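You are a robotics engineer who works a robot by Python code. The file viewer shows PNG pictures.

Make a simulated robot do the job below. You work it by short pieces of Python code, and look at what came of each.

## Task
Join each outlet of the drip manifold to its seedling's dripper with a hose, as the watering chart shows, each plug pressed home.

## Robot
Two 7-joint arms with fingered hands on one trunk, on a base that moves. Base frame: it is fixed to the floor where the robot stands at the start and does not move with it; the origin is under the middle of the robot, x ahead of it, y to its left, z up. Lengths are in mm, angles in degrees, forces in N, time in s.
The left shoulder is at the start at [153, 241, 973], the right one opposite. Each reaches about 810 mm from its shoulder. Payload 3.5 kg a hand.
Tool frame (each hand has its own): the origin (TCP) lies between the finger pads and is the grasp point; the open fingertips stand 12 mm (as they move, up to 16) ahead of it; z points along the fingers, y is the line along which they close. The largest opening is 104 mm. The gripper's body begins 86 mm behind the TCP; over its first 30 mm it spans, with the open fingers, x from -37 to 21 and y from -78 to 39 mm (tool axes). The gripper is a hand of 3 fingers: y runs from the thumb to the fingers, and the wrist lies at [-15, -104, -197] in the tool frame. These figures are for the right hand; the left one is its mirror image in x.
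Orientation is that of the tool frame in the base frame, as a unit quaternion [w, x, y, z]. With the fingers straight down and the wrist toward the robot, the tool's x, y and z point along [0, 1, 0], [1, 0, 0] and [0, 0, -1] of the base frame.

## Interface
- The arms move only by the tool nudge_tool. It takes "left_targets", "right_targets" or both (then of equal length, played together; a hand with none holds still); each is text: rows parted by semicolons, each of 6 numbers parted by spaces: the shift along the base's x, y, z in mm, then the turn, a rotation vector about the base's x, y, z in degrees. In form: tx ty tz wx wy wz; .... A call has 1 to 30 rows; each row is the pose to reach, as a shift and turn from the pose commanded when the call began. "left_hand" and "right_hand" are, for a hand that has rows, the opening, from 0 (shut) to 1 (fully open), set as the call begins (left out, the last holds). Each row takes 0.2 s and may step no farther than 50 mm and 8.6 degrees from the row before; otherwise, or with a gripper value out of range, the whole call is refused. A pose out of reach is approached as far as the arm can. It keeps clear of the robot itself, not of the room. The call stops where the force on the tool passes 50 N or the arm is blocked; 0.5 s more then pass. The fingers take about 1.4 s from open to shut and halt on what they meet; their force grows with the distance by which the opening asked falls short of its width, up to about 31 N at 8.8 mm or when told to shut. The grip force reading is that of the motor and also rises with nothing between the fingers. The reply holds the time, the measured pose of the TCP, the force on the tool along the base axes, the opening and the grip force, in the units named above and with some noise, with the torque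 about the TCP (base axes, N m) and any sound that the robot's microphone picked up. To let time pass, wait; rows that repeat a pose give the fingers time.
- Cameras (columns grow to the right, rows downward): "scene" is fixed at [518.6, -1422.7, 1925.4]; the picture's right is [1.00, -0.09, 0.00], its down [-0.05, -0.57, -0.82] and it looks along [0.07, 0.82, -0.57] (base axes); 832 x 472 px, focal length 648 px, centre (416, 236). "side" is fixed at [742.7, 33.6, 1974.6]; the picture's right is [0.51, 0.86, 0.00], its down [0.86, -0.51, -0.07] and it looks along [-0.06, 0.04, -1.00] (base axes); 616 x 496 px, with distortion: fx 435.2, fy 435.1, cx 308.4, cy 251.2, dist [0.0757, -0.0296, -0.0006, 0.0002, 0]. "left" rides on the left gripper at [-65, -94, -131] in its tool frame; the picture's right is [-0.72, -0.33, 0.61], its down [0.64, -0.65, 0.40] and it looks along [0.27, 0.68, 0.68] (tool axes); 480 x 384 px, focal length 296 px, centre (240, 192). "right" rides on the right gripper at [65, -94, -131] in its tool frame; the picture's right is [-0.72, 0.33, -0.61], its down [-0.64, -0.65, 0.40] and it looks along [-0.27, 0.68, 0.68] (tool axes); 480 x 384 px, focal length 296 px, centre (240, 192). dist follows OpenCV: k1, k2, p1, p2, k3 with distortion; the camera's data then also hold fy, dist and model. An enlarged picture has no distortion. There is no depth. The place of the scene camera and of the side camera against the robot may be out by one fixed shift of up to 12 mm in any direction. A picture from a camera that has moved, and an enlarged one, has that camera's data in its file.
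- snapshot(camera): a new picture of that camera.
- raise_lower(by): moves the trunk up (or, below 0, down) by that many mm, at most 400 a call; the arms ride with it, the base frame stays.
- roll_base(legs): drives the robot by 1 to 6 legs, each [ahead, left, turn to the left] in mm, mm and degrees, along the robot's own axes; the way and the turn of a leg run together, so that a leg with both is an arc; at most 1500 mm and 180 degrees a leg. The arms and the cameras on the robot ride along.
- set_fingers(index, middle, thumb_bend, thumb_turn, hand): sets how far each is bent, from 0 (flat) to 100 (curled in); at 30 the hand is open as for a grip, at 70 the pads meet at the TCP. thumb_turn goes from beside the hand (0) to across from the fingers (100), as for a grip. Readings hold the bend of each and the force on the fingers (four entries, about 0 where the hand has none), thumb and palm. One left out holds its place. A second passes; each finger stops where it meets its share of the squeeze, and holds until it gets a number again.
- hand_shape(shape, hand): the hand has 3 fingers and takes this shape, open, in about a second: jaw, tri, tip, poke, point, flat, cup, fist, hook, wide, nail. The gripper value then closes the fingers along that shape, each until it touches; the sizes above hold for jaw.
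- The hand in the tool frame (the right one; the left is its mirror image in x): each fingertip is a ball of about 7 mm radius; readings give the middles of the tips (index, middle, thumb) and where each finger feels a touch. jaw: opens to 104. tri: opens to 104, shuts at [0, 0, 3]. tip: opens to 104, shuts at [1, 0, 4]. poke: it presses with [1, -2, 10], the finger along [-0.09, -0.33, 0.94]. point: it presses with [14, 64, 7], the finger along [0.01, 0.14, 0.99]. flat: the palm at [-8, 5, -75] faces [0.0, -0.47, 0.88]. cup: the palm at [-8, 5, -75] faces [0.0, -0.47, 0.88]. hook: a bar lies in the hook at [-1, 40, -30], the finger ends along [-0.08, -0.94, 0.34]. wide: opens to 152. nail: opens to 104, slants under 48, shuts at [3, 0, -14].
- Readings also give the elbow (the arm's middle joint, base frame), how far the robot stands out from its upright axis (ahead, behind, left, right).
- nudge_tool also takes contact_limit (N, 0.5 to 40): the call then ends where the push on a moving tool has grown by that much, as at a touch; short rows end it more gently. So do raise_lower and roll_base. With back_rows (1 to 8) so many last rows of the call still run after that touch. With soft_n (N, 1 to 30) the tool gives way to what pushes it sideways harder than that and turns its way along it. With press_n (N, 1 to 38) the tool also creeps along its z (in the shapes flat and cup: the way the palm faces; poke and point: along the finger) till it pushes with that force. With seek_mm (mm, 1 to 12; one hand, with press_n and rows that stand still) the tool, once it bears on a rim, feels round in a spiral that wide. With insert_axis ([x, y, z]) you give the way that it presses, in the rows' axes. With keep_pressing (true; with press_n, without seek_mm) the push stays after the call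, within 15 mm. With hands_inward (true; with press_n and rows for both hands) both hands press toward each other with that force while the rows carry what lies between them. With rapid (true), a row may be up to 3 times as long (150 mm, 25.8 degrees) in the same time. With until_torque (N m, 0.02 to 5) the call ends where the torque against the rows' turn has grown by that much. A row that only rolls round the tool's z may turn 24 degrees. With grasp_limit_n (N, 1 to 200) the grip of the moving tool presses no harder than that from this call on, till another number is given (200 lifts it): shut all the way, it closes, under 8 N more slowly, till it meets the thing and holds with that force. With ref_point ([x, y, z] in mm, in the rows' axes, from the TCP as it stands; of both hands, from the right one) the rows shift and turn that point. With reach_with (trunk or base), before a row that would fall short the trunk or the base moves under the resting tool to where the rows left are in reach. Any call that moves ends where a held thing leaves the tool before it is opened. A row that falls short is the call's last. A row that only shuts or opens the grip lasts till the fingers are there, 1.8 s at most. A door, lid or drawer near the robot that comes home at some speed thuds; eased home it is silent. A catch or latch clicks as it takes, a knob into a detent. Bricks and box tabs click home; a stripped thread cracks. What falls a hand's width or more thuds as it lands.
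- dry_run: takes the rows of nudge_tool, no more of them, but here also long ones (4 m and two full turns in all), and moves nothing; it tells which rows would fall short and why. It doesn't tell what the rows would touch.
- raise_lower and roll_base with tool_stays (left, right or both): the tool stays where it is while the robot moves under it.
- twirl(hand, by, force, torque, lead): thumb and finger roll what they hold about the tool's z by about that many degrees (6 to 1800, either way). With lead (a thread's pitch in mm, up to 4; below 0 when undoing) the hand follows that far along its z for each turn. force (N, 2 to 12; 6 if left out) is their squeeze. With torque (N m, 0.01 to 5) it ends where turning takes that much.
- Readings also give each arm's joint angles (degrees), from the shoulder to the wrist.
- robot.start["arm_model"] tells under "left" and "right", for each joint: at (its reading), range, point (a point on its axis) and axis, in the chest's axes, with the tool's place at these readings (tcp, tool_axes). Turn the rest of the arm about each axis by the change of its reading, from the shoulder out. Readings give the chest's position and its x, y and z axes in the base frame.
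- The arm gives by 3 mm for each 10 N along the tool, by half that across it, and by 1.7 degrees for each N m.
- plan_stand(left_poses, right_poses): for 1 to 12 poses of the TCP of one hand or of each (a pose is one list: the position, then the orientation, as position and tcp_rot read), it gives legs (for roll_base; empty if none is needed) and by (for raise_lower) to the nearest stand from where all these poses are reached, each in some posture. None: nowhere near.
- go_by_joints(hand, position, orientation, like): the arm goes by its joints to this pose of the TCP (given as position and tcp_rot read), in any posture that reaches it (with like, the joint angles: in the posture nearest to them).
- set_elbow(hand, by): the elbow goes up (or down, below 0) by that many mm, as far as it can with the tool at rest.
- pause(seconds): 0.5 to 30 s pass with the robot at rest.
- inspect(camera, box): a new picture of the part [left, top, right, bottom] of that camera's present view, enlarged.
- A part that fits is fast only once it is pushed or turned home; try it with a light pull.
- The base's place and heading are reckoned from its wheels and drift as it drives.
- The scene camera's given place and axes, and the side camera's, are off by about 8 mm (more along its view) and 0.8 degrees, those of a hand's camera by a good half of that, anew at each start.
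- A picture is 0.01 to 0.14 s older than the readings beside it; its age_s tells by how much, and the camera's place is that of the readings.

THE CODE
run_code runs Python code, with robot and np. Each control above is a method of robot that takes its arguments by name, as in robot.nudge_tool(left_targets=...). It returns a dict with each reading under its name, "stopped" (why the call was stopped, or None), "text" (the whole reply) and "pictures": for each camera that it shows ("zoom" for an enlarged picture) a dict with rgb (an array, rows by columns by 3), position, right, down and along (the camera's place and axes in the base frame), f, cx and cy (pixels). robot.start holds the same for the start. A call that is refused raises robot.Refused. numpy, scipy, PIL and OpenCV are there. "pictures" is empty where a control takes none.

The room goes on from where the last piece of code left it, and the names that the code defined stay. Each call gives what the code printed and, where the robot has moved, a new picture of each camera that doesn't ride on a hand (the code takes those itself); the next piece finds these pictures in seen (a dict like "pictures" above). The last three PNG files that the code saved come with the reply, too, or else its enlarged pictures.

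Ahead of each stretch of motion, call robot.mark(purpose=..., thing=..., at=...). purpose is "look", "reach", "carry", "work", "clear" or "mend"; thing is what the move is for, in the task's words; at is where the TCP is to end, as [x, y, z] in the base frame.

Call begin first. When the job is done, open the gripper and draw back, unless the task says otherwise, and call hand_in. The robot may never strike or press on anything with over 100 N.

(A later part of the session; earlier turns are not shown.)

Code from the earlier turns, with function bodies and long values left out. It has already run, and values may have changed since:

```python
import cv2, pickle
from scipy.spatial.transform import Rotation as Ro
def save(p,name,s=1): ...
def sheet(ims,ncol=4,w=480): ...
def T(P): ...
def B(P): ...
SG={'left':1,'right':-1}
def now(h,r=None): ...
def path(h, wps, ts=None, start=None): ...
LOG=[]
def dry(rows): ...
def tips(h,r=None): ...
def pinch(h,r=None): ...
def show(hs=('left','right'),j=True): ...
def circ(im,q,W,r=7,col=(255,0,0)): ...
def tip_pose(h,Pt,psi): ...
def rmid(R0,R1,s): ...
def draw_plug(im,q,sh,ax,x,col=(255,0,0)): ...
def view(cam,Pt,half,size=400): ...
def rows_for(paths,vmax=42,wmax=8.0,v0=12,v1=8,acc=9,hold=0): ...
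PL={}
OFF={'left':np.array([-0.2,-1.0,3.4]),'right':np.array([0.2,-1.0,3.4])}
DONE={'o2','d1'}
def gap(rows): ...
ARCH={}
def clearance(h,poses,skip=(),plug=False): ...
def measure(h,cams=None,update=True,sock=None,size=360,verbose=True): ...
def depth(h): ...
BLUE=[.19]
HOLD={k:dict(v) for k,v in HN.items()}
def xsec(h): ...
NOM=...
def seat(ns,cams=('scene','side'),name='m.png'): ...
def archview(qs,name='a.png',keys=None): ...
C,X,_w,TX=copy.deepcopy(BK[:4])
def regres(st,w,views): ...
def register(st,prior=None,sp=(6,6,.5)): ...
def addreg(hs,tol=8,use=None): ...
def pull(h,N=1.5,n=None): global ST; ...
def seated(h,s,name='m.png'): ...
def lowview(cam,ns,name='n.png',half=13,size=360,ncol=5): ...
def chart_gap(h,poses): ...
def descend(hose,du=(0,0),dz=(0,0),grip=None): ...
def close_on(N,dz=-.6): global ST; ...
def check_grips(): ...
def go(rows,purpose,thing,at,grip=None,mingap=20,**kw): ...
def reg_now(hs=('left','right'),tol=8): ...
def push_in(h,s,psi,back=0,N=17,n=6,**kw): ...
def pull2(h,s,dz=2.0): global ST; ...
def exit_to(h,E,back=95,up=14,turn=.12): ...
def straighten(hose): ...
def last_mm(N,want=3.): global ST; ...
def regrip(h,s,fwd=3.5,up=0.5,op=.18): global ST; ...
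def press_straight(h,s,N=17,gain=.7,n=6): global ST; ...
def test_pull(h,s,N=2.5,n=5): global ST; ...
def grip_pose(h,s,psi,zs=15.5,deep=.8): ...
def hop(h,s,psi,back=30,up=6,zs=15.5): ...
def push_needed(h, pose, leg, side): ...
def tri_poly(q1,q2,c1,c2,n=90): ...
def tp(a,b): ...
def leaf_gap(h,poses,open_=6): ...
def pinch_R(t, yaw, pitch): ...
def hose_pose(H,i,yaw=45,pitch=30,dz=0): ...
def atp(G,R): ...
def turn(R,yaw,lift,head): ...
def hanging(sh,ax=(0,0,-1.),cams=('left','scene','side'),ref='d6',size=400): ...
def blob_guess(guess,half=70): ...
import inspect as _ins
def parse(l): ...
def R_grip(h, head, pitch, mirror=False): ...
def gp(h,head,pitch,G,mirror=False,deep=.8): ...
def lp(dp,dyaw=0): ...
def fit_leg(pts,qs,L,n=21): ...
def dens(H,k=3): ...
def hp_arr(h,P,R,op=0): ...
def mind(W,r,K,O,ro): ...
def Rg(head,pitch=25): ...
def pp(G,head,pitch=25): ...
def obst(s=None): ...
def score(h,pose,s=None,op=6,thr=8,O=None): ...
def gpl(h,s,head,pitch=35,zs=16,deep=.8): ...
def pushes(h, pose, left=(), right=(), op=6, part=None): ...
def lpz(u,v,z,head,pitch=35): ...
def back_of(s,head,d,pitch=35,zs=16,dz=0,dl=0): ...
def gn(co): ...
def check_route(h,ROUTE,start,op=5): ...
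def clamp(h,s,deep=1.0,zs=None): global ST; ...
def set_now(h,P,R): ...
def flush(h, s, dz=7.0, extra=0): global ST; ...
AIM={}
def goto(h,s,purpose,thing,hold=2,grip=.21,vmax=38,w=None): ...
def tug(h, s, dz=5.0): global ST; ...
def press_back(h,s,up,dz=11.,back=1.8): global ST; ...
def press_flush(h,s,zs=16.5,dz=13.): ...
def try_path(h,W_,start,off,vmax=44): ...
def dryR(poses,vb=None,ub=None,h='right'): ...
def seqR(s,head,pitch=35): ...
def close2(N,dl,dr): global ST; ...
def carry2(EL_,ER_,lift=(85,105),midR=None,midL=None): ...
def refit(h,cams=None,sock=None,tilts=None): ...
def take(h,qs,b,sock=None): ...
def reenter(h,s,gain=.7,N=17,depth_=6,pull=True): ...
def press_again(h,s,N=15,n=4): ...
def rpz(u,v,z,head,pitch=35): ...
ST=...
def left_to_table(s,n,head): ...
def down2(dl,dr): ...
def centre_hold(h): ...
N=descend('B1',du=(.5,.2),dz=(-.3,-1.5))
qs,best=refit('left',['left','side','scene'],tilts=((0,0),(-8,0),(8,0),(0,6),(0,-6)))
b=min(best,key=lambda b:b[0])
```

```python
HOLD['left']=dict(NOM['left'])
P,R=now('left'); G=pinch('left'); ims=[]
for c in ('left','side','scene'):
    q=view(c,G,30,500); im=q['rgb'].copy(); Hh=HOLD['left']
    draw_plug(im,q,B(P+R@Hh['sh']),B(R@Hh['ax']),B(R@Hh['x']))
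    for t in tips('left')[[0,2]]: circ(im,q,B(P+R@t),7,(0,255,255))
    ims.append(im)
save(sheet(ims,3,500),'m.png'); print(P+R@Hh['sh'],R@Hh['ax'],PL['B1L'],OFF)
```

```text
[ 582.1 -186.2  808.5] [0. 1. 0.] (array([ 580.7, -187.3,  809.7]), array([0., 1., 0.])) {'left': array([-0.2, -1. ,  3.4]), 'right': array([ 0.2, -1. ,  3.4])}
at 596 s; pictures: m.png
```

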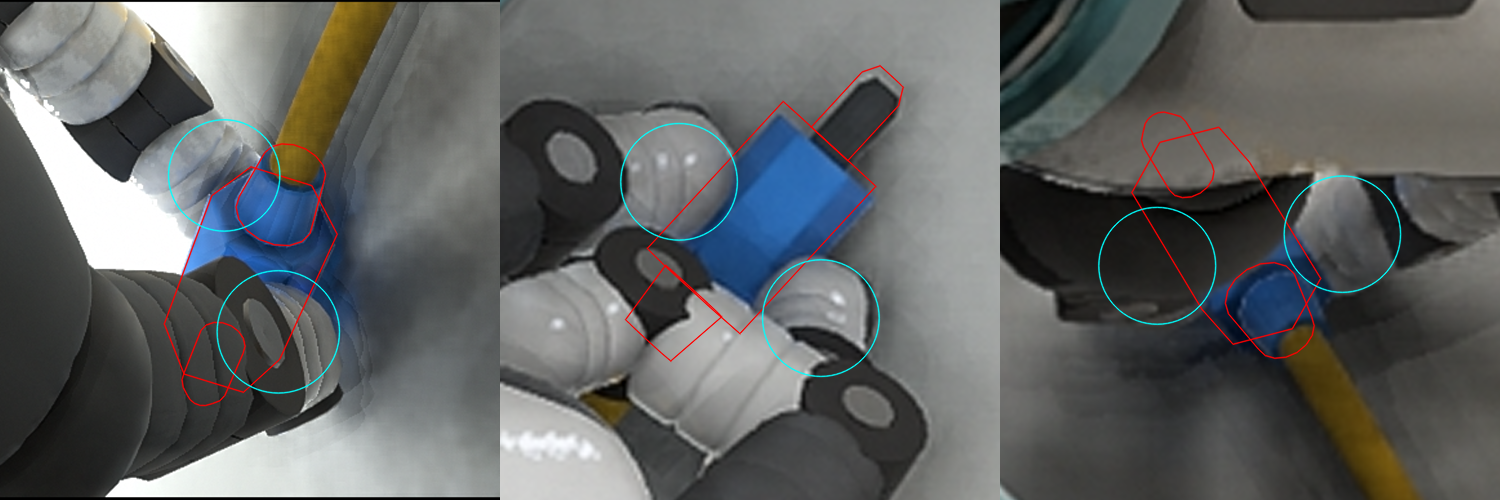

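```python
HOLD['left']['sh']=HOLD['left']['sh']-1.5*HOLD['left']['ax']
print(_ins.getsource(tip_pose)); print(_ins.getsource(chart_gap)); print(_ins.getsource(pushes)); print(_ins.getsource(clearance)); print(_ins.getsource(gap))
ER_=tip_pose('right',(772,-188,903),18); EL_=tip_pose('left',(738,45,885),38)
rows=carry2(EL_,ER_)
print(dry(rows)); print('gap',np.round(gap(rows)))
print(TX['d10'],TX['o8'],TX['d9'],TX['o10'],ARCH.keys())
```

```text
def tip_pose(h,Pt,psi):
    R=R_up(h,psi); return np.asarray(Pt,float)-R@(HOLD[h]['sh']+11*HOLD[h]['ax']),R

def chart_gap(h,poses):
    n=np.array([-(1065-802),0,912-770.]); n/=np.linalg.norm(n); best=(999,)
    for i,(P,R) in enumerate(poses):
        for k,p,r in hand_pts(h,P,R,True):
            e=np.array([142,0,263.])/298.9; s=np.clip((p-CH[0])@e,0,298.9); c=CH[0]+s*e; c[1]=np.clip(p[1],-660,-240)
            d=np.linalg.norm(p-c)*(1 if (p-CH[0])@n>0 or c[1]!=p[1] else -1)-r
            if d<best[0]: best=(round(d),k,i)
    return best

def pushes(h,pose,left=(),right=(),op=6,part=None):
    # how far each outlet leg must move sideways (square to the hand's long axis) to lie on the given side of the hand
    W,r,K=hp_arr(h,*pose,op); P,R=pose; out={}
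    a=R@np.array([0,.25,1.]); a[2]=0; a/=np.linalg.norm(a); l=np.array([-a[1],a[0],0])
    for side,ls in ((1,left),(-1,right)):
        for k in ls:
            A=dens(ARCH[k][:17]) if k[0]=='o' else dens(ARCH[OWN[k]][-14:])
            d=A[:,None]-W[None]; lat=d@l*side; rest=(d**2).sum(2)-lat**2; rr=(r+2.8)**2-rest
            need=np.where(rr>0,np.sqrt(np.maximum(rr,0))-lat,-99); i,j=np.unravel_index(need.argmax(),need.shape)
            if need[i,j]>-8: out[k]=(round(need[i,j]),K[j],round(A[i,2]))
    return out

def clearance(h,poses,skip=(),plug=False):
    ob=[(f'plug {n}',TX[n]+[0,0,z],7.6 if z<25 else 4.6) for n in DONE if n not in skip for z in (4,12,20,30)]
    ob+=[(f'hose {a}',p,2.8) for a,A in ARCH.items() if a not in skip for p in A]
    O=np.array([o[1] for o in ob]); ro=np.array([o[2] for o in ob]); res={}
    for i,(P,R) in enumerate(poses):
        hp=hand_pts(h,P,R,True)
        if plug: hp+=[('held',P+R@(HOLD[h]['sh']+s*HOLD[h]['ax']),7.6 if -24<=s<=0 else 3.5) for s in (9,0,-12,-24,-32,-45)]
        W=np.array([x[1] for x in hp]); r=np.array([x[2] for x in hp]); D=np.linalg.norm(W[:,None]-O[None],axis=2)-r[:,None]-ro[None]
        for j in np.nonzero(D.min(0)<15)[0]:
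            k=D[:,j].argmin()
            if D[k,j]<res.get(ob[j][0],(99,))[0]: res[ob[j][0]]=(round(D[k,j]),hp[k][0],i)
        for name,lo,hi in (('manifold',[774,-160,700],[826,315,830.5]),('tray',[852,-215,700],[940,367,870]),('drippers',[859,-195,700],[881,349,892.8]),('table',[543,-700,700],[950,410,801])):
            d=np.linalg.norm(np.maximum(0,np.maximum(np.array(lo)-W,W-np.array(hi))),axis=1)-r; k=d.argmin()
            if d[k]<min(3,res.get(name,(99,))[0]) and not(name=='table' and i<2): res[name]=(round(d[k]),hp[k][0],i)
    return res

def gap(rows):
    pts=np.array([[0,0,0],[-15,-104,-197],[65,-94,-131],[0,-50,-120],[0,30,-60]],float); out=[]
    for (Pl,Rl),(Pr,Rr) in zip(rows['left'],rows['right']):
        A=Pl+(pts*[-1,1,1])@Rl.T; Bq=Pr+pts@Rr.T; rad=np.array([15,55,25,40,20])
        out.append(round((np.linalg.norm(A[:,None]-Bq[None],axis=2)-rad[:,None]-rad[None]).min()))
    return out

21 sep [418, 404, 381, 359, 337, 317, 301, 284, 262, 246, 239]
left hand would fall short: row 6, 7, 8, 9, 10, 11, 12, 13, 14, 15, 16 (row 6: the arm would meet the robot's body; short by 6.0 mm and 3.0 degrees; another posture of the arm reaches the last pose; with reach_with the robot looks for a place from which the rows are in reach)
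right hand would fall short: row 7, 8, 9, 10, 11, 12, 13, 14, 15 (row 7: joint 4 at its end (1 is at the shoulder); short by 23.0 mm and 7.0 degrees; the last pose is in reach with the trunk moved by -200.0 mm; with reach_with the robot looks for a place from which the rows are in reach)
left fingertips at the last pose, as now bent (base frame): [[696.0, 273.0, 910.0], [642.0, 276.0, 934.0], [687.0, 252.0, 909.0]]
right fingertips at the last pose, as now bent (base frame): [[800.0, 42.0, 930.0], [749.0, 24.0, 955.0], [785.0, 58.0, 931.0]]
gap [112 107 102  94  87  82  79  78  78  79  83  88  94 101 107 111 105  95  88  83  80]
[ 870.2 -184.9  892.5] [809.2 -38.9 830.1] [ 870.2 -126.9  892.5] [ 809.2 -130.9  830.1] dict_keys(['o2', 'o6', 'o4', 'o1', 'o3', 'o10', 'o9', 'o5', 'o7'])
at 596 s; pictures: scene, side
```

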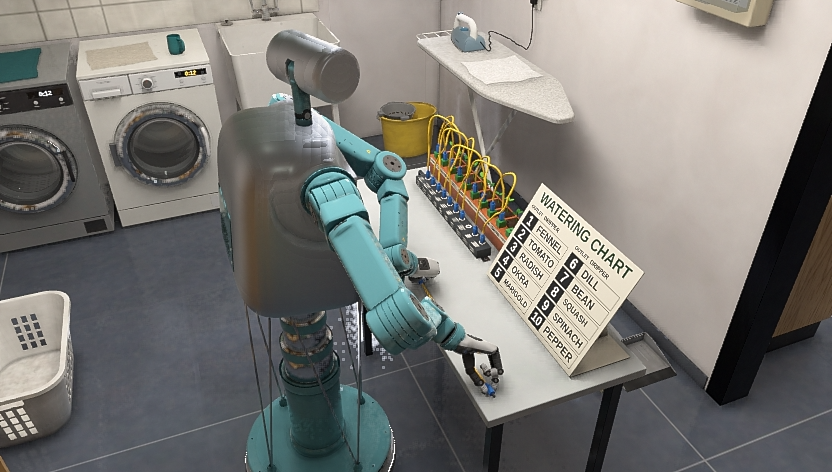

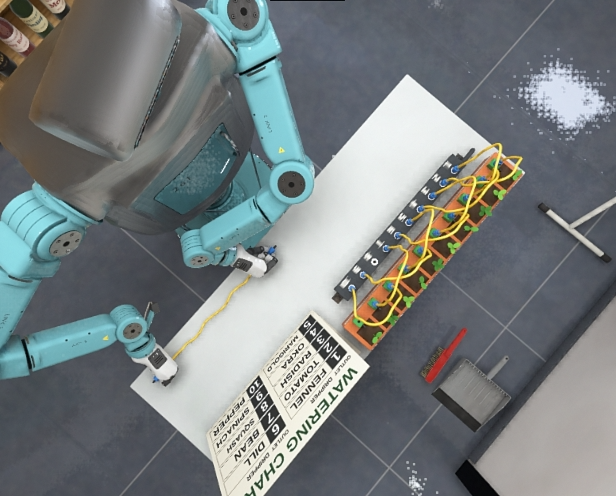

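```python
def carry3(EL_,ER_,fl,fr,ts=(.09,.45,.84,1),vmax=42):
    paths={}
    for h_,E,f in (('left',EL_,fl),('right',ER_,fr)):
        P,R=now(h_); inw=np.array([0,-SG[h_],0.])
        w1=(P+[f.get('u1',4),0,f.get('z1',26)]+inw*4,R)
        Pm=P+(E[0]-P)*np.array([f['u2'],f.get('v2',.42),0])+[0,0,f['z2']]+inw*8; w2=(Pm,rmid(R,E[1],f['r2']))
        P3=P+(E[0]-P)*np.array([f['u3'],f.get('v3',.86),0]); P3[2]=E[0][2]+f.get('z3',0); w3=(P3,rmid(R,E[1],f['r3']))
        paths[h_]=path(h_,[w1,w2,w3,E],ts=list(ts))
    return rows_for(paths,vmax=vmax,v0=8,v1=6)
def rep(rows):
    print(len(rows['left']),'sep',[round(np.linalg.norm(a[0]-b[0])) for a,b in zip(rows['left'],rows['right'])][::2],'gap',min(gap(rows)),'chart',chart_gap('right',rows['right']))
    print('\n'.join(l[:230] for l in dry(rows).split('\n') if 'fingertips' not in l))
    for h_ in rows: print(h_,clearance(h_,rows[h_],plug=True))
for fl,fr in [(dict(u2=.55,z2=65,r2=.45,u3=.88,r3=.92),dict(u2=.55,z2=70,r2=.4,u3=.85,r3=.9)),
              (dict(u2=.7,z2=60,r2=.4,u3=.95,r3=.9,u1=10),dict(u2=.65,z2=60,r2=.3,u3=.9,r3=.85,u1=10))]:
    rows=carry3(EL_,ER_,fl,fr); rep(rows)
```

```text
19 sep [418, 400, 372, 345, 321, 304, 288, 271, 250, 239] gap 69 chart (63, 'index', 17)
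every row is in reach
left {}
right {}
20 sep [418, 402, 372, 342, 317, 301, 287, 273, 255, 242] gap 59 chart (60, 'index', 17)
every row is in reach
left {}
right {}
at 596 s; pictures: scene, side
```

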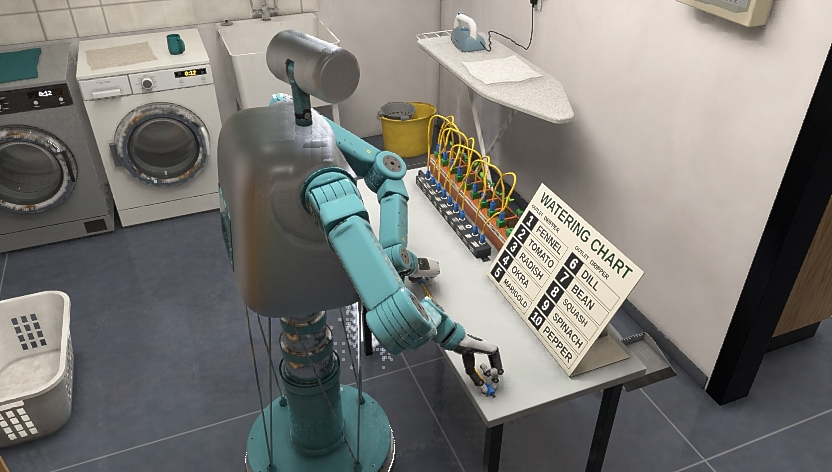

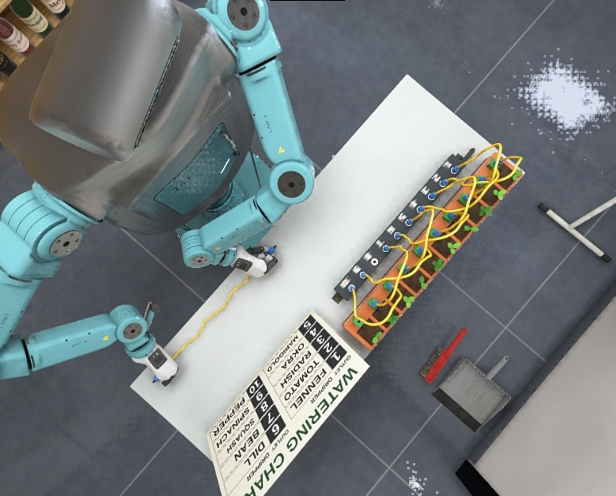

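```python
def ang(rows):
    for i,((Pl,Rl),(Pr,Rr)) in enumerate(zip(rows['left'],rows['right'])):
        al=Rl@HOLD['left']['ax']; ar=Rr@HOLD['right']['ax']; bl=Pl+Rl@(HOLD['left']['sh']-33*HOLD['left']['ax']); br=Pr+Rr@(HOLD['right']['sh']-33*HOLD['right']['ax'])
        print(i,round(np.linalg.norm(bl-br)),np.round(np.degrees(np.arcsin([-al[2],-ar[2]]))),Pl,Pr)
ang(carry2(EL_,ER_)); print()
rows=carry3(EL_,ER_,dict(u2=.55,z2=68,r2=.5,u3=.88,r3=.94),dict(u2=.58,z2=74,r2=.45,u3=.85,r3=.92)); ang(rows); rep(rows)
```

```text
21 sep [418, 404, 381, 359, 337, 317, 301, 284, 262, 246, 239]
0 388 [-0.  0.] [ 582.  -206.6  822.7] [ 578.2 -625.1  821.9]
1 383 [-0.  0.] [ 581.7 -208.1  841.6] [ 577.9 -621.6  841.2]
2 373 [3. 3.] [ 583.7 -200.6  856.7] [ 580.4 -604.1  860.4]
3 361 [8. 8.] [ 587.1 -188.6  866. ] [ 584.6 -580.7  873. ]
4 349 [14. 14.] [ 591.  -175.1  873.1] [ 589.3 -555.7  883.2]
5 339 [20. 20.] [ 595.  -161.5  878.9] [ 594.3 -530.9  891.6]
6 329 [26. 26.] [ 599.3 -147.7  883.9] [ 599.4 -506.2  899. ]
7 320 [32. 32.] [ 603.8 -133.7  888.4] [ 604.9 -481.3  905.5]
8 311 [39. 38.] [ 608.7 -119.2  892.6] [ 611.  -456.1  911.4]
9 302 [45. 44.] [ 614.4 -104.   897. ] [ 617.9 -430.1  916.7]
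10 295 [51. 50.] [620.4 -88.7 901.1] [ 625.3 -405.2  921.2]
11 289 [57. 57.] [626.5 -73.7 904.9] [ 632.8 -381.7  925.3]
12 284 [64. 63.] [633.2 -58.4 908.5] [ 641.  -358.4  929.1]
13 279 [70. 70.] [640.8 -42.6 911.8] [ 650.4 -334.6  932.5]
14 274 [76. 76.] [650.1 -25.4 914.9] [ 661.9 -308.9  935.6]
15 267 [83. 82.] [663.4  -5.1 917.4] [ 678.3 -277.9  938.1]
16 257 [87. 87.] [681.3  15.4 918.3] [ 700.2 -244.7  939. ]
17 248 [89. 89.] [701.1  29.5 916.9] [ 724.7 -220.7  937.6]
code317:4: RuntimeWarning: invalid value encountered in arcsin
  print(i,round(np.linalg.norm(bl-br)),np.round(np.degrees(np.arcsin([-al[2],-ar[2]]))),Pl,Pr)
18 242 [nan 90.] [717.9  38.6 914.9] [ 745.3 -204.8  935.6]
19 238 [nan 90.] [729.8  44.4 913.3] [ 760.  -194.4  934. ]
20 236 [nan nan] [736.4  47.5 912.3] [ 768.  -188.9  933. ]

0 387 [-0.  0.] [ 583.6 -206.9  823. ] [ 579.7 -624.9  822.5]
1 381 [0. 1.] [ 588.6 -207.3  841.2] [ 585.2 -618.9  841.1]
2 369 [5. 4.] [ 599.6 -197.4  851.2] [ 599.5 -597.7  852. ]
3 357 [11.  9.] [ 611.7 -183.6  857.6] [ 616.  -571.4  859.1]
4 344 [17. 15.] [ 624.  -168.5  862.6] [ 632.7 -543.5  864.6]
5 333 [24. 20.] [ 635.8 -153.1  866.8] [ 648.7 -515.7  869.5]
6 322 [31. 27.] [ 647.2 -137.3  870.8] [ 663.9 -487.7  874.2]
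7 312 [38. 33.] [ 658.2 -121.2  874.9] [ 677.9 -459.6  879.3]
8 302 [45. 39.] [ 668.1 -104.7  879.9] [ 689.6 -431.4  885.6]
9 294 [51. 46.] [676.6 -88.3 885.6] [ 698.5 -404.5  893.4]
10 288 [57. 52.] [683.9 -72.  891.4] [ 705.6 -379.1  901.7]
11 282 [63. 59.] [690.6 -55.6 897.1] [ 711.8 -354.2  910. ]
12 277 [70. 65.] [697.1 -38.8 902.5] [ 717.7 -329.   918.1]
13 271 [75. 72.] [703.8 -21.1 907.5] [ 724.1 -302.4  925.5]
14 264 [81. 78.] [711.7  -1.6 911.3] [ 732.2 -272.4  931.4]
15 254 [86. 84.] [720.9  18.4 912.3] [ 743.7 -239.7  933. ]
16 246 [88. 87.] [728.4  33.  912.3] [ 754.8 -214.7  933. ]
17 240 [nan 89.] [733.6  42.5 912.3] [ 763.3 -197.9  933. ]
18 236 [nan nan] [736.4  47.5 912.3] [ 768.  -188.9  933. ]
19 sep [418, 400, 375, 351, 327, 308, 291, 272, 250, 239] gap 78 chart (63, 'index', 17)
every row is in reach
left {}
right {}
at 596 s; pictures: scene, side
```

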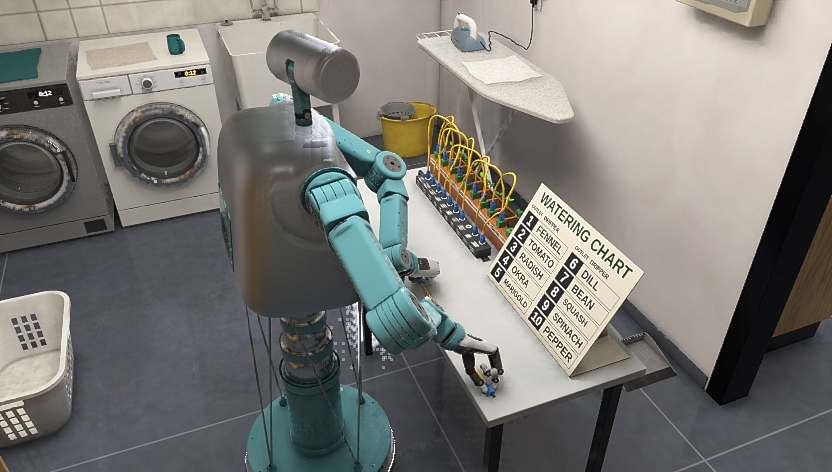

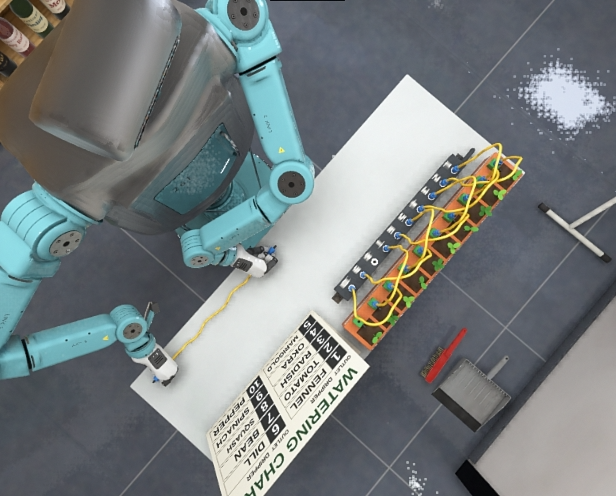

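```python
ok=go(rows,'carry','hose for outlet 8 and the SQUASH dripper',ER_[0])
if ok:
    reg_now(['right']); ims=measure('right',cams=['right','side','scene'],size=400); depth('right'); xsec('right')
    ims+=measure('left',size=400,update=False); save(sheet(ims,3,400),'m.png')
```

```text
t 600.6 stopped None {}
  l pinch [738.7  46.2 910.2] F [ 0.3  0.1 -0.3] w 9.0 g 13.9 tips [[-0.7, 12.4, 4.0], [0.3, -12.0, 3.2]] q [48, 58, -86, 126, -18, -73, 164]
  r pinch [ 771.9 -185.8  930. ] F [ 0.6  0.8 -0.6] w 9.1 g 14.1 tips [[0.2, 11.0, 4.2], [1.4, -13.1, 3.3]] q [30, -2, -58, 98, -42, -100, 140]
right [('d10', [0.5, 0.7])]
W [1.1 4.2 0.1] +- [0.7 0.5 0.1] [('r', 'd10', [0.0, 0.1])]
  cost 39 rivals [(12, 4.3), (12, 4.3)]
right views 3 shift [0.5 1.9 2.2] sd [0.3 0.3 0.4 0.5 0.3 1.5] offs [ 0.1  0.  -0.  -0.1  0.1 -0.1] tip [ 774.5 -184.   903.8] axis deg [0.1 3.4]
right grip: from shoulder 15.3 plug ahead of tips 1.7 w 9.1
index [ -1.3  12.4 -14.9] touch [ -1.3   8.  -15. ] thumb [ -1.8 -11.8 -15.8] touch [ -1.1  -6.4 -14.8] hex x dir deg from ahead 29.533787360804208
  cost 5400 rivals [(28, 12.8), (29, 12.8)]
left views 3 shift [-5.1 -5.4 -2.1] sd [0.3 0.1 0.4 0.4 0.7 1.2] offs [-0.   2.2  0.3 -4.6 -2.8  0.4] tip [724.2  30.2 886.5] axis deg [-21.8 -21.5]
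at 601 s; pictures: scene, side, m.png
```

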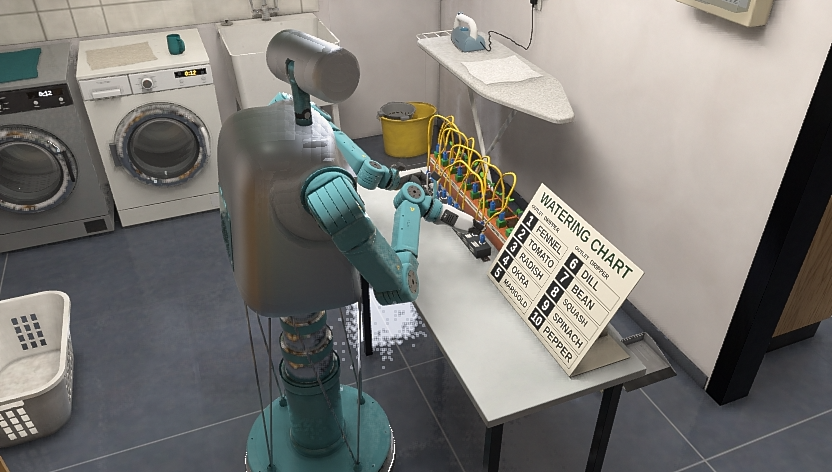

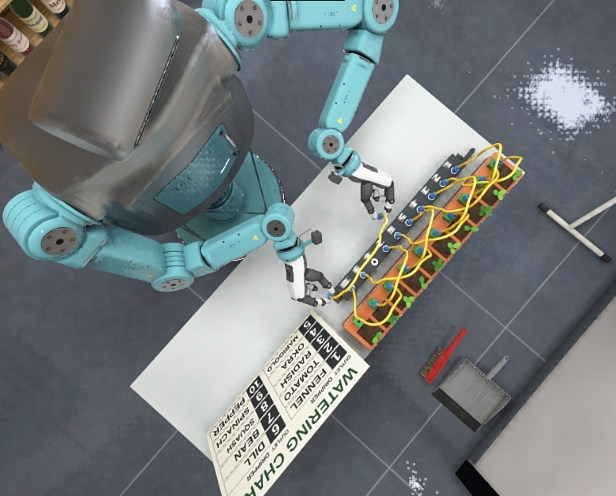

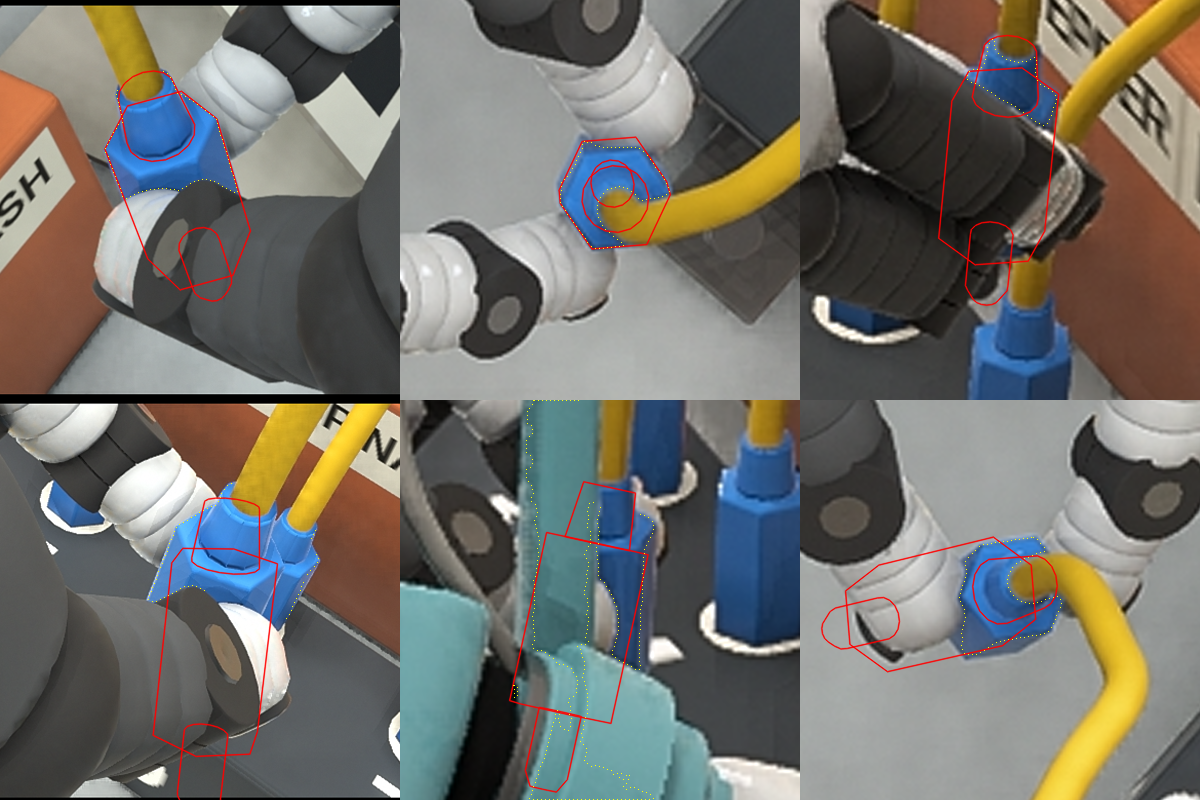

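```python
print(ST['right_finger forces'],ST['left_finger forces'],ST['right_bend'],ST['left_bend'])
import re
for t in LOG[-60:]:
    m=re.findall(r'(time_s: [\d.]+|left_gripper_force: [\d.]+|right_gripper_force: [\d.]+)',t); print(' '.join(x.split(': ')[1] for x in m),end=' | ')
print()
print(ARCH['o10'][::2].round())
for psi in (5,10,15):
    E=tip_pose('right',TX['d10']+[0,0,7],psi)
    w=[tip_pose('right',(815,-190,903),(18+psi)/2),tip_pose('right',(848,-188,902),psi),E]
    r=rows_for({'right':path('right',w)},vmax=24,v0=6,v1=3)
    print(psi,len(r['right']),chart_gap('right',r['right']),clearance('right',r['right'],plug=True),pushes('right',E,left=['o10']),dry(r)[:200])
```

```text
[12.7, 0.1, 0.0, 0.1, 13.0, 0.1] [12.8, 0.1, 0.1, 0.0, 12.8, 0.1] [66.0, 100.0, 66.0, 100.0] [66.0, 100.0, 67.0, 100.0]
488.8 30.9 0.1 | 492.3 0.1 0.1 | 493.8 0.0 0.0 | 494.9 31.1 0.1 | 495.9 31.3 0.0 | 498.2 0.1 0.0 | 499.2 30.8 0.1 | 500.1 31.0 0.1 | 502.3 0.1 0.1 | 503.4 31.4 0.0 | 504.4 31.1 0.1 | 511.0 0.1 0.0 | 512.2 0.1 6.5 | 513.3 4.6 30.9 | 514.2 31.2 31.4 | 514.9 30.8 0.1 | 516.0 31.4 0.2 | 517.1 30.6 0.2 | 518.4 31.2 31.5 | 522.9 13.7 14.0 | 525.8 14.1 14.1 | 527.6 13.7 26.5 | 529.1 13.6 30.7 | 530.4 13.9 31.4 | 531.6 14.2 30.8 | 537.2 14.2 0.0 | 538.8 28.2 0.2 | 540.4 31.4 0.1 | 541.8 4.5 0.1 | 543.5 0.1 0.2 | 544.8 31.9 0.1 | 546.3 31.2 0.0 | 547.5 31.1 0.1 | 548.4 31.4 0.1 | 549.4 31.5 0.0 | 551.1 31.2 0.1 | 552.5 31.0 0.1 | 553.8 31.1 0.1 | 554.8 31.2 0.1 | 560.8 0.2 0.0 | 561.9 0.0 0.0 | 563.4 0.0 0.0 | 564.1 4.3 21.8 | 564.8 30.0 31.3 | 569.3 13.9 13.6 | 571.8 14.2 14.5 | 573.4 13.9 26.1 | 575.0 14.0 30.2 | 576.2 14.0 30.8 | 577.3 14.0 31.7 | 582.4 14.3 0.0 | 583.9 24.6 0.0 | 585.5 31.4 0.1 | 586.7 30.5 0.0 | 587.8 30.9 0.1 | 593.7 0.1 0.1 | 594.9 0.0 0.1 | 595.6 10.7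 15.8 | 596.3 30.9 30.8 | 600.6 13.9 14.1 | 
[[ 809. -131.  862.]
 [ 810. -135.  882.]
 [ 813. -140.  901.]
 [ 820. -147.  918.]
 [ 828. -157.  934.]
 [ 835. -169.  948.]
 [ 843. -179.  964.]
 [ 849. -181.  983.]
 [ 855. -179. 1002.]
 [ 863. -179. 1020.]
 [ 873. -174. 1037.]
 [ 883. -161. 1047.]
 [ 887. -142. 1048.]
 [ 885. -123. 1041.]
 [ 884. -106. 1031.]
 [ 886.  -90. 1019.]
 [ 884.  -79. 1002.]
 [ 879.  -74.  983.]
 [ 874.  -71.  964.]
 [ 871.  -70.  945.]
 [ 870.  -69.  925.]]
5 6 (18, 'middle', 5) {'hose o10': (-9, 'thumb', 4)} {'o10': (25, 'thumb', 948)} every row is in reach
right fingertips at the last pose, as now bent (base frame): [[889.0, 69.0, 927.0], [831.0, 62.0, 957.0], [879.0, 91.0, 927.0]]
10 6 (15, 'middle', 5) {'hose o10': (-8, 'thumb', 4)} {'o10': (21, 'thumb', 948)} every row is in reach
right fingertips at the last pose, as now bent (base frame): [[890.0, 69.0, 927.0], [833.0, 57.0, 957.0], [879.0, 91.0, 927.0]]
15 6 (12, 'middle', 5) {'hose o10': (-7, 'thumb', 5)} {'o10': (18, 'thumb', 951)} every row is in reach
right fingertips at the last pose, as now bent (base frame): [[891.0, 70.0, 927.0], [836.0, 53.0, 957.0], [878.0, 90.0, 927.0]]
at 601 s; pictures: scene, side
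```

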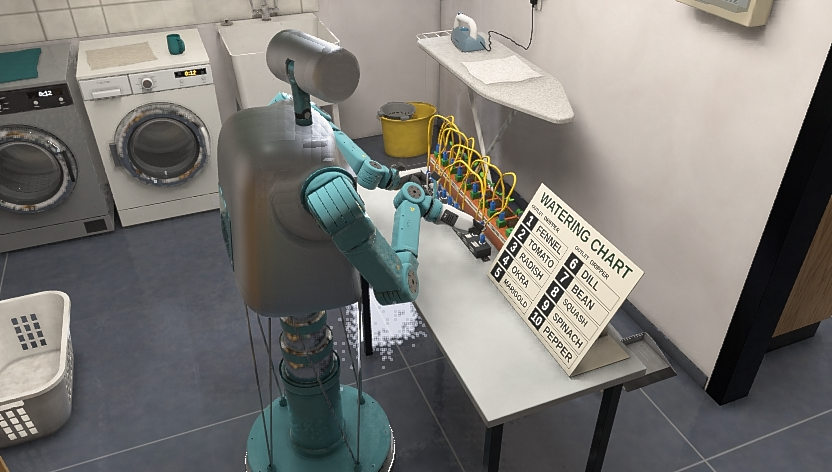

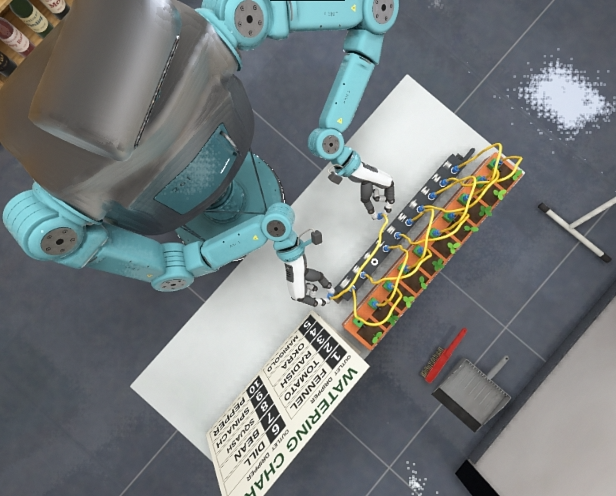

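```python
psi=13
E=tip_pose('right',TX['d10']+[0,0,7.5],psi)
w=[tip_pose('right',(815,-189,903),15.5),tip_pose('right',(848,-188,902),psi),E]
EL2=tip_pose('left',(746,18,885),32)
r=rows_for({'right':path('right',w),'left':path('left',[EL2])},vmax=17,v0=6,v1=3)
print(len(r['right']),chart_gap('right',r['right']),gap(r),clearance('left',r['left'],plug=True))
ok=go(r,'carry','plug for the SQUASH dripper',E[0])
if ok:
    ims=measure('right',cams=['right','side','scene'],size=400,sock='d10'); depth('right'); xsec('right'); save(sheet(ims,3,400),'m.png')
```

```text
7 (13, 'middle', 6) [72, 58, 45, 33, 26, 22, 21] {}
t 602.5 stopped None {}
  l pinch [747.9  18.8 910.4] F [ 0.9 -0.4 -0.9] w 9.0 g 14.0 tips [[-0.7, 12.4, 4.0], [0.3, -12.0, 3.2]] q [38, 47, -73, 124, -19, -84, 156]
  r pinch [ 869.2 -186.8  926.1] F [-0.5  0.1 -0.2] w 8.1 g 13.4 tips [[3.7, 10.9, 4.9], [-1.1, -13.5, 3.5]] q [54, -4, -70, 70, -20, -98, 156]
  cost 57 rivals [(0, 1.3), (0, 1.3)]
right views 3 shift [-0.4  1.2  1. ] sd [0.3 0.3 0.4 0.3 0.4 1.3] offs [-0.1 -0.2  0.  -0.3  0.1  0.1] tip [ 0.2 -3.5  8.2] axis deg [ 1.8 -6.8]
right grip: from shoulder 14.4 plug ahead of tips 1.1 w 8.1
index [  0.3  13.7 -14.7] touch [  0.    9.7 -13.7] thumb [ -2.  -11.1 -14. ] touch [ -1.7  -5.6 -14.3] hex x dir deg from ahead 21.5920610342298
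at 603 s; pictures: scene, side, m.png
```

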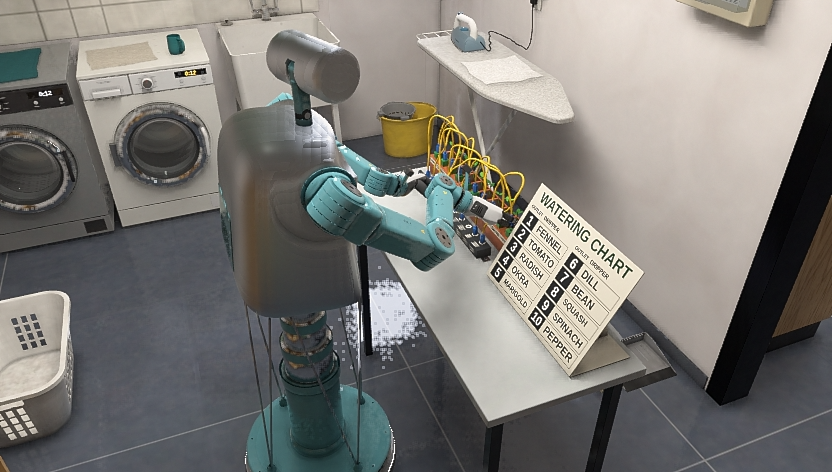

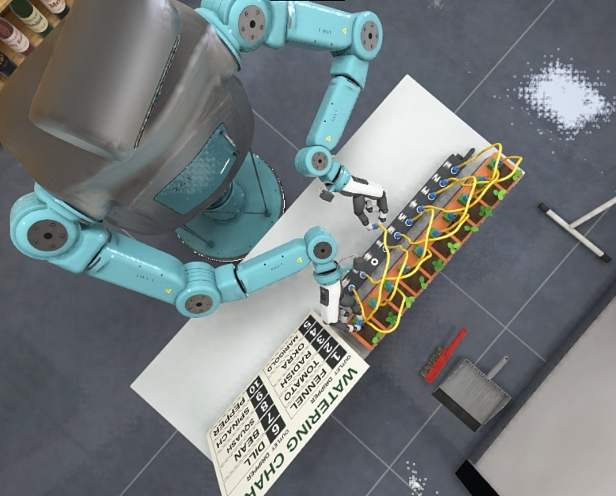

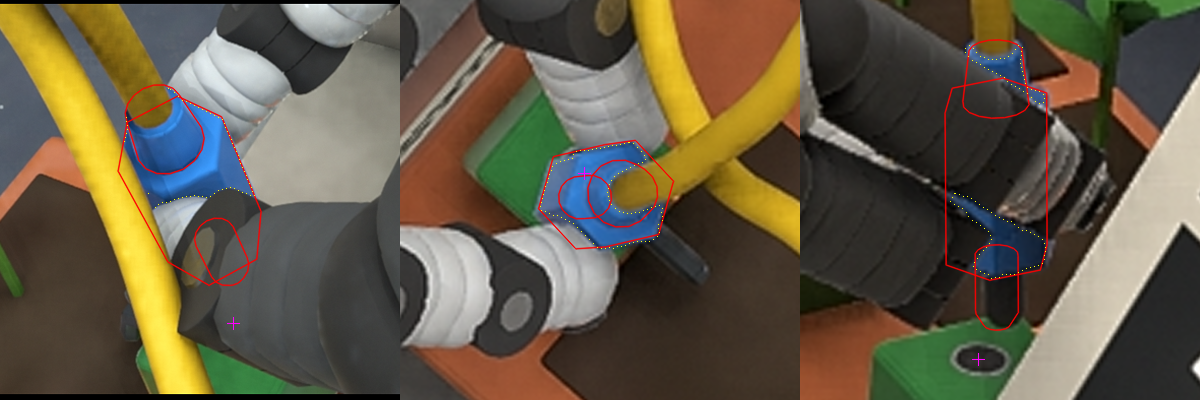

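```python
G=pinch('left'); P,R=now('left'); ims=[]
for c in ('left','side','scene'):
    q=view(c,G,40,450); im=q['rgb'].copy(); Hh=HOLD['left']
    draw_plug(im,q,B(P+R@Hh['sh']),B(R@Hh['ax']),B(R@Hh['x']))
    ims.append(im)
for c in ('side','scene'):
    q=view(c,np.array([830,-90,960.]),190,450); ims.append(q['rgb'].copy())
ims.append(cv2.resize(robot.snapshot(camera='right')['pictures']['right']['rgb'],(450,450)))
save(sheet(ims,3,450),'m.png')
```

```text
at 603 s; pictures: m.png
```

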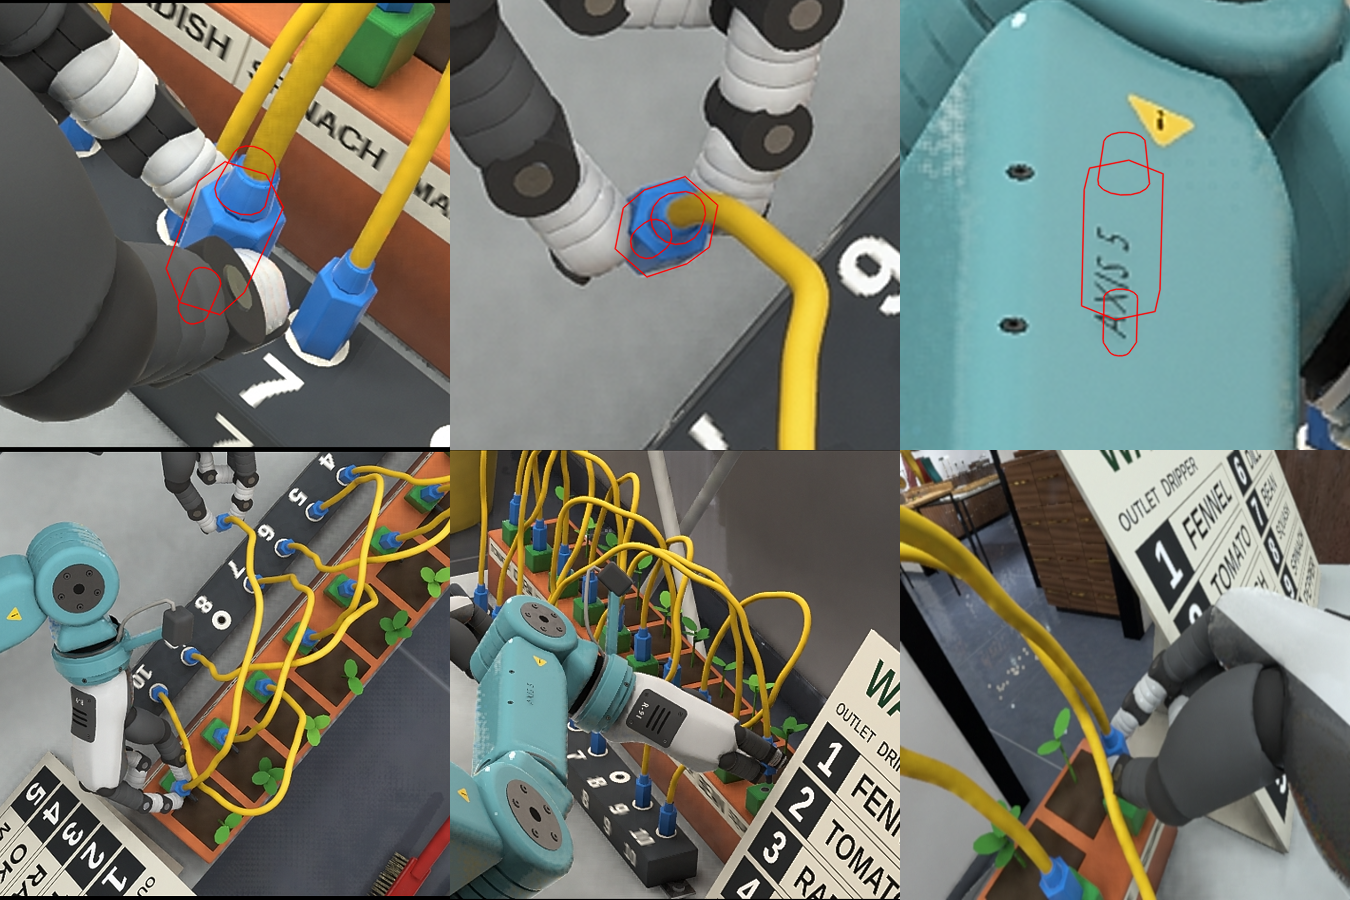

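```python
h='right'; s='d10'
P,R=now(h); a=R@HOLD[h]['ax']; k=np.cross(a,[0,0,-1.]); rv=k/np.linalg.norm(k)*np.arctan2(np.linalg.norm(k),-a[2])*.7
R1=Ro.from_rotvec(rv).as_matrix()@R; tl=HOLD[h]['sh']+11*HOLD[h]['ax']
ps=[(TX[s]+[0,0,z]-R1@tl,R1) for z in (5,0,-6,-11)]
cg=chart_gap(h,ps); g=gap({'left':[now('left')]*4,'right':ps}); print(cg,g,clearance(h,ps),dry({h:ps})[:150])
if cg[0]>=7 and min(g)>=8:
    ok=reenter(h,s); print(ok)
```

```text
(10, 'middle', 3) [30, 31, 31, 32] {'hose o10': (-10, 'thumb', 1)} every row is in reach
right fingertips at the last pose, as now bent (base frame): [[893.0, 72.0, 909.0], [836.0, 54.0, 939.0], [877.0, 91.0, 908.0]]
t 604.1 stopped None {}
  r pinch [ 869.4 -185.3  914.3] F [ 0.5 -0.3  3.3] w 7.7 g 24.2 tips [[2.2, 9.9, 3.3], [-1.1, -13.5, 3.5]]
tip [ 1.1 -0.1 -3.5] None
press: None 605.5 heard snap
tip [ 0.8 -2.2 -9.7] F [-1.9 -2.4 13.8] 4.8 30.8
pull: moved [-0.2  3.5  3.3] F [ 0.4  1.7 -5.5] mean [0.28, -0.55, -1.2] None None
True
at 607 s; pictures: scene, side
```

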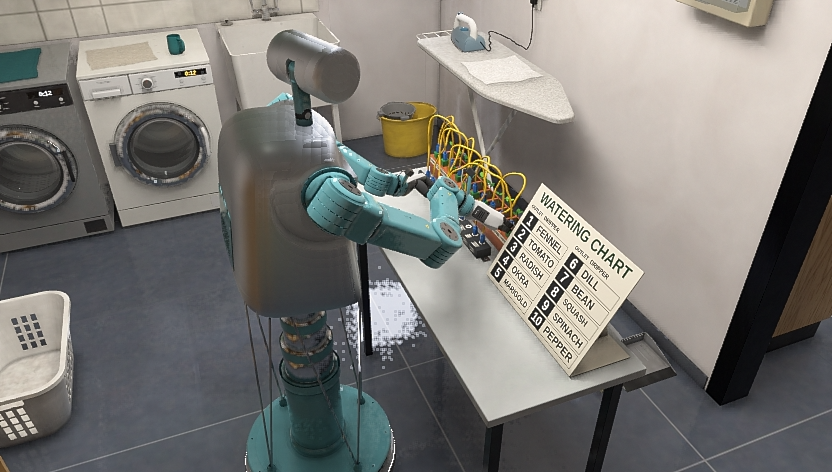

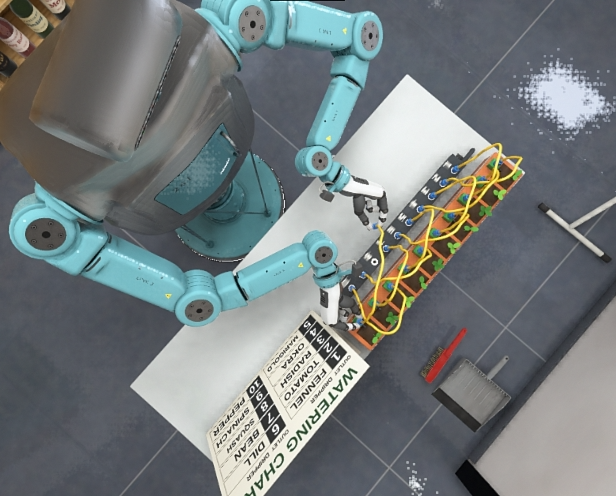

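```python
show(('right',),False); print(ST['right_finger forces'],ST['right_touch'])
r_=press_again('right','d10',N=16); print(r_, ST.get('heard'))
ims=[view(c,TX['d10']+[0,0,10],28,400)['rgb'] for c in ('right','scene','side')]; save(sheet(ims,3,400),'m.png')
```

```text
t 606.8 stopped None {}
  r pinch [ 867.1 -184.7  909.6] F [ 0.4  1.7 -5.5] w 4.0 g 31.0 tips [[0.5, 9.5, 3.8], [-4.4, -11.8, 2.2]]
[24.9, 0.1, 0.0, 0.1, 26.8, 0.1] [[1.0, 5.7, 5.0], None, [-3.0, -7.3, 4.6]]
press: None 608.0 heard None
moved [ 0.1 -1.7 -3.7] F [-1.8 -1.4 15.2] w 4.8 31.3 [31.3, 0.1, 0.0, 0.1, 32.7, 0.1]
True None
at 608 s; pictures: scene, side, m.png
```

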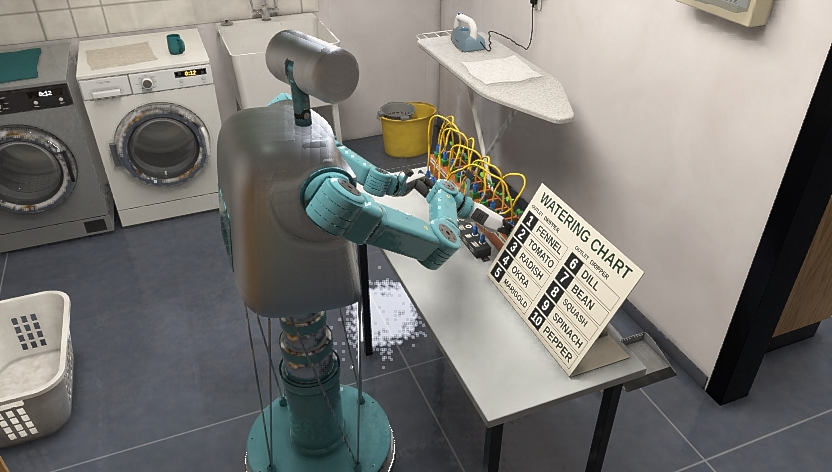

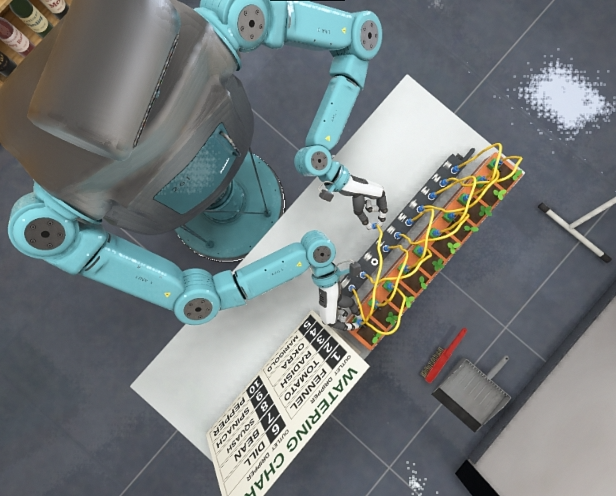

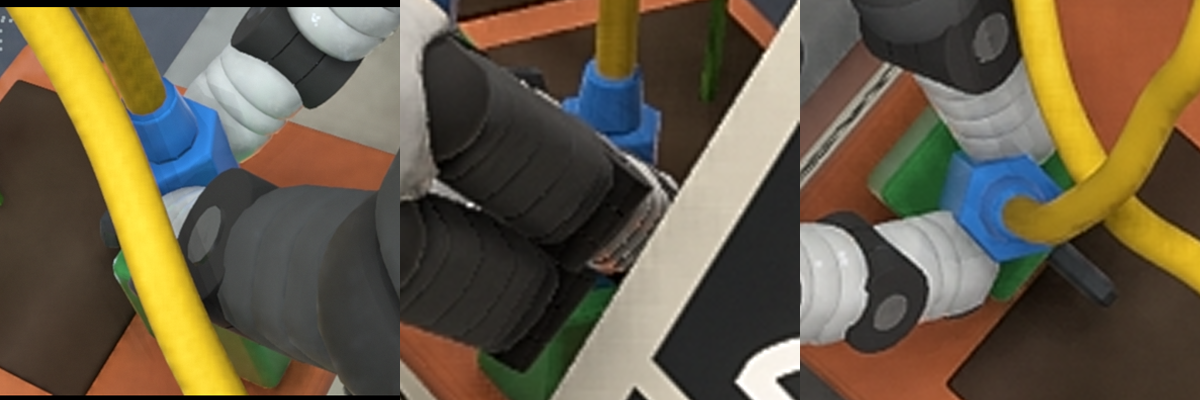

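```python
DONE.add('d10')
for k in ('o7','o9','o6'): print(k,ARCH[k][:16:2].round().tolist())
for hd_ in (-10,-16,-22,-28,-34):
    E=lpz(*(TX['o8']+[-2,0,37]),hd_); E2=lpz(*(TX['o8']+[-1,0,14]),hd_)
    print(hd_,clearance('left',[E,E2]),pushes('left',E2,left=['o7'],right=['o9']),dry({'left':[E,E2]})[:60].split('\n')[0])
P,R=now('right'); print(np.degrees(np.arctan2(R[1,2],R[0,2])),np.degrees(np.arcsin(-R[2,2])),AIM)
```

```text
o7 [[809.0, 7.0, 862.0], [811.0, 8.0, 883.0], [815.0, 11.0, 903.0], [819.0, 15.0, 922.0], [825.0, 23.0, 940.0], [831.0, 31.0, 958.0], [833.0, 31.0, 978.0], [830.0, 26.0, 998.0]]
o9 [[809.0, -85.0, 862.0], [810.0, -86.0, 882.0], [811.0, -87.0, 902.0], [814.0, -89.0, 922.0], [817.0, -91.0, 942.0], [822.0, -95.0, 961.0], [827.0, -96.0, 980.0], [829.0, -92.0, 1000.0]]
o6 [[809.0, 53.0, 862.0], [811.0, 53.0, 882.0], [815.0, 52.0, 902.0], [819.0, 49.0, 922.0], [824.0, 46.0, 941.0], [829.0, 40.0, 960.0], [833.0, 36.0, 979.0], [836.0, 36.0, 999.0]]
-10 {'plug o7': (14, 'index', 1)} {} left hand would fall short: row 1, 2 (row 1: the arm would m
-16 {'plug o7': (13, 'index', 1)} {} left hand would fall short: row 1, 2 (row 1: the arm would m
-22 {'plug o7': (10, 'middle', 1), 'hose o7': (14, 'index', 1)} {} left hand would fall short: row 1, 2 (row 1: the arm would m
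-28 {'plug o7': (6, 'middle', 1), 'hose o7': (11, 'index', 1)} {} left hand would fall short: row 1, 2 (row 1: the arm would m
-34 {'plug o7': (1, 'middle', 1), 'hose o7': (8, 'middle', 1)} {'o7': (-5, 'index', 862)} left hand would fall short: row 1, 2 (row 1: the arm would m
13.816723491396752 35.809058586828186 {'right': (array([ 866.8, -187.5,  900.4]), array([[ 0.6,  0.2,  0.8],
       [ 0.1, -1. ,  0.2],
       [ 0.8, -0.1, -0.6]]), np.float64(11.315999999999999))}
at 608 s; pictures: scene, side
```

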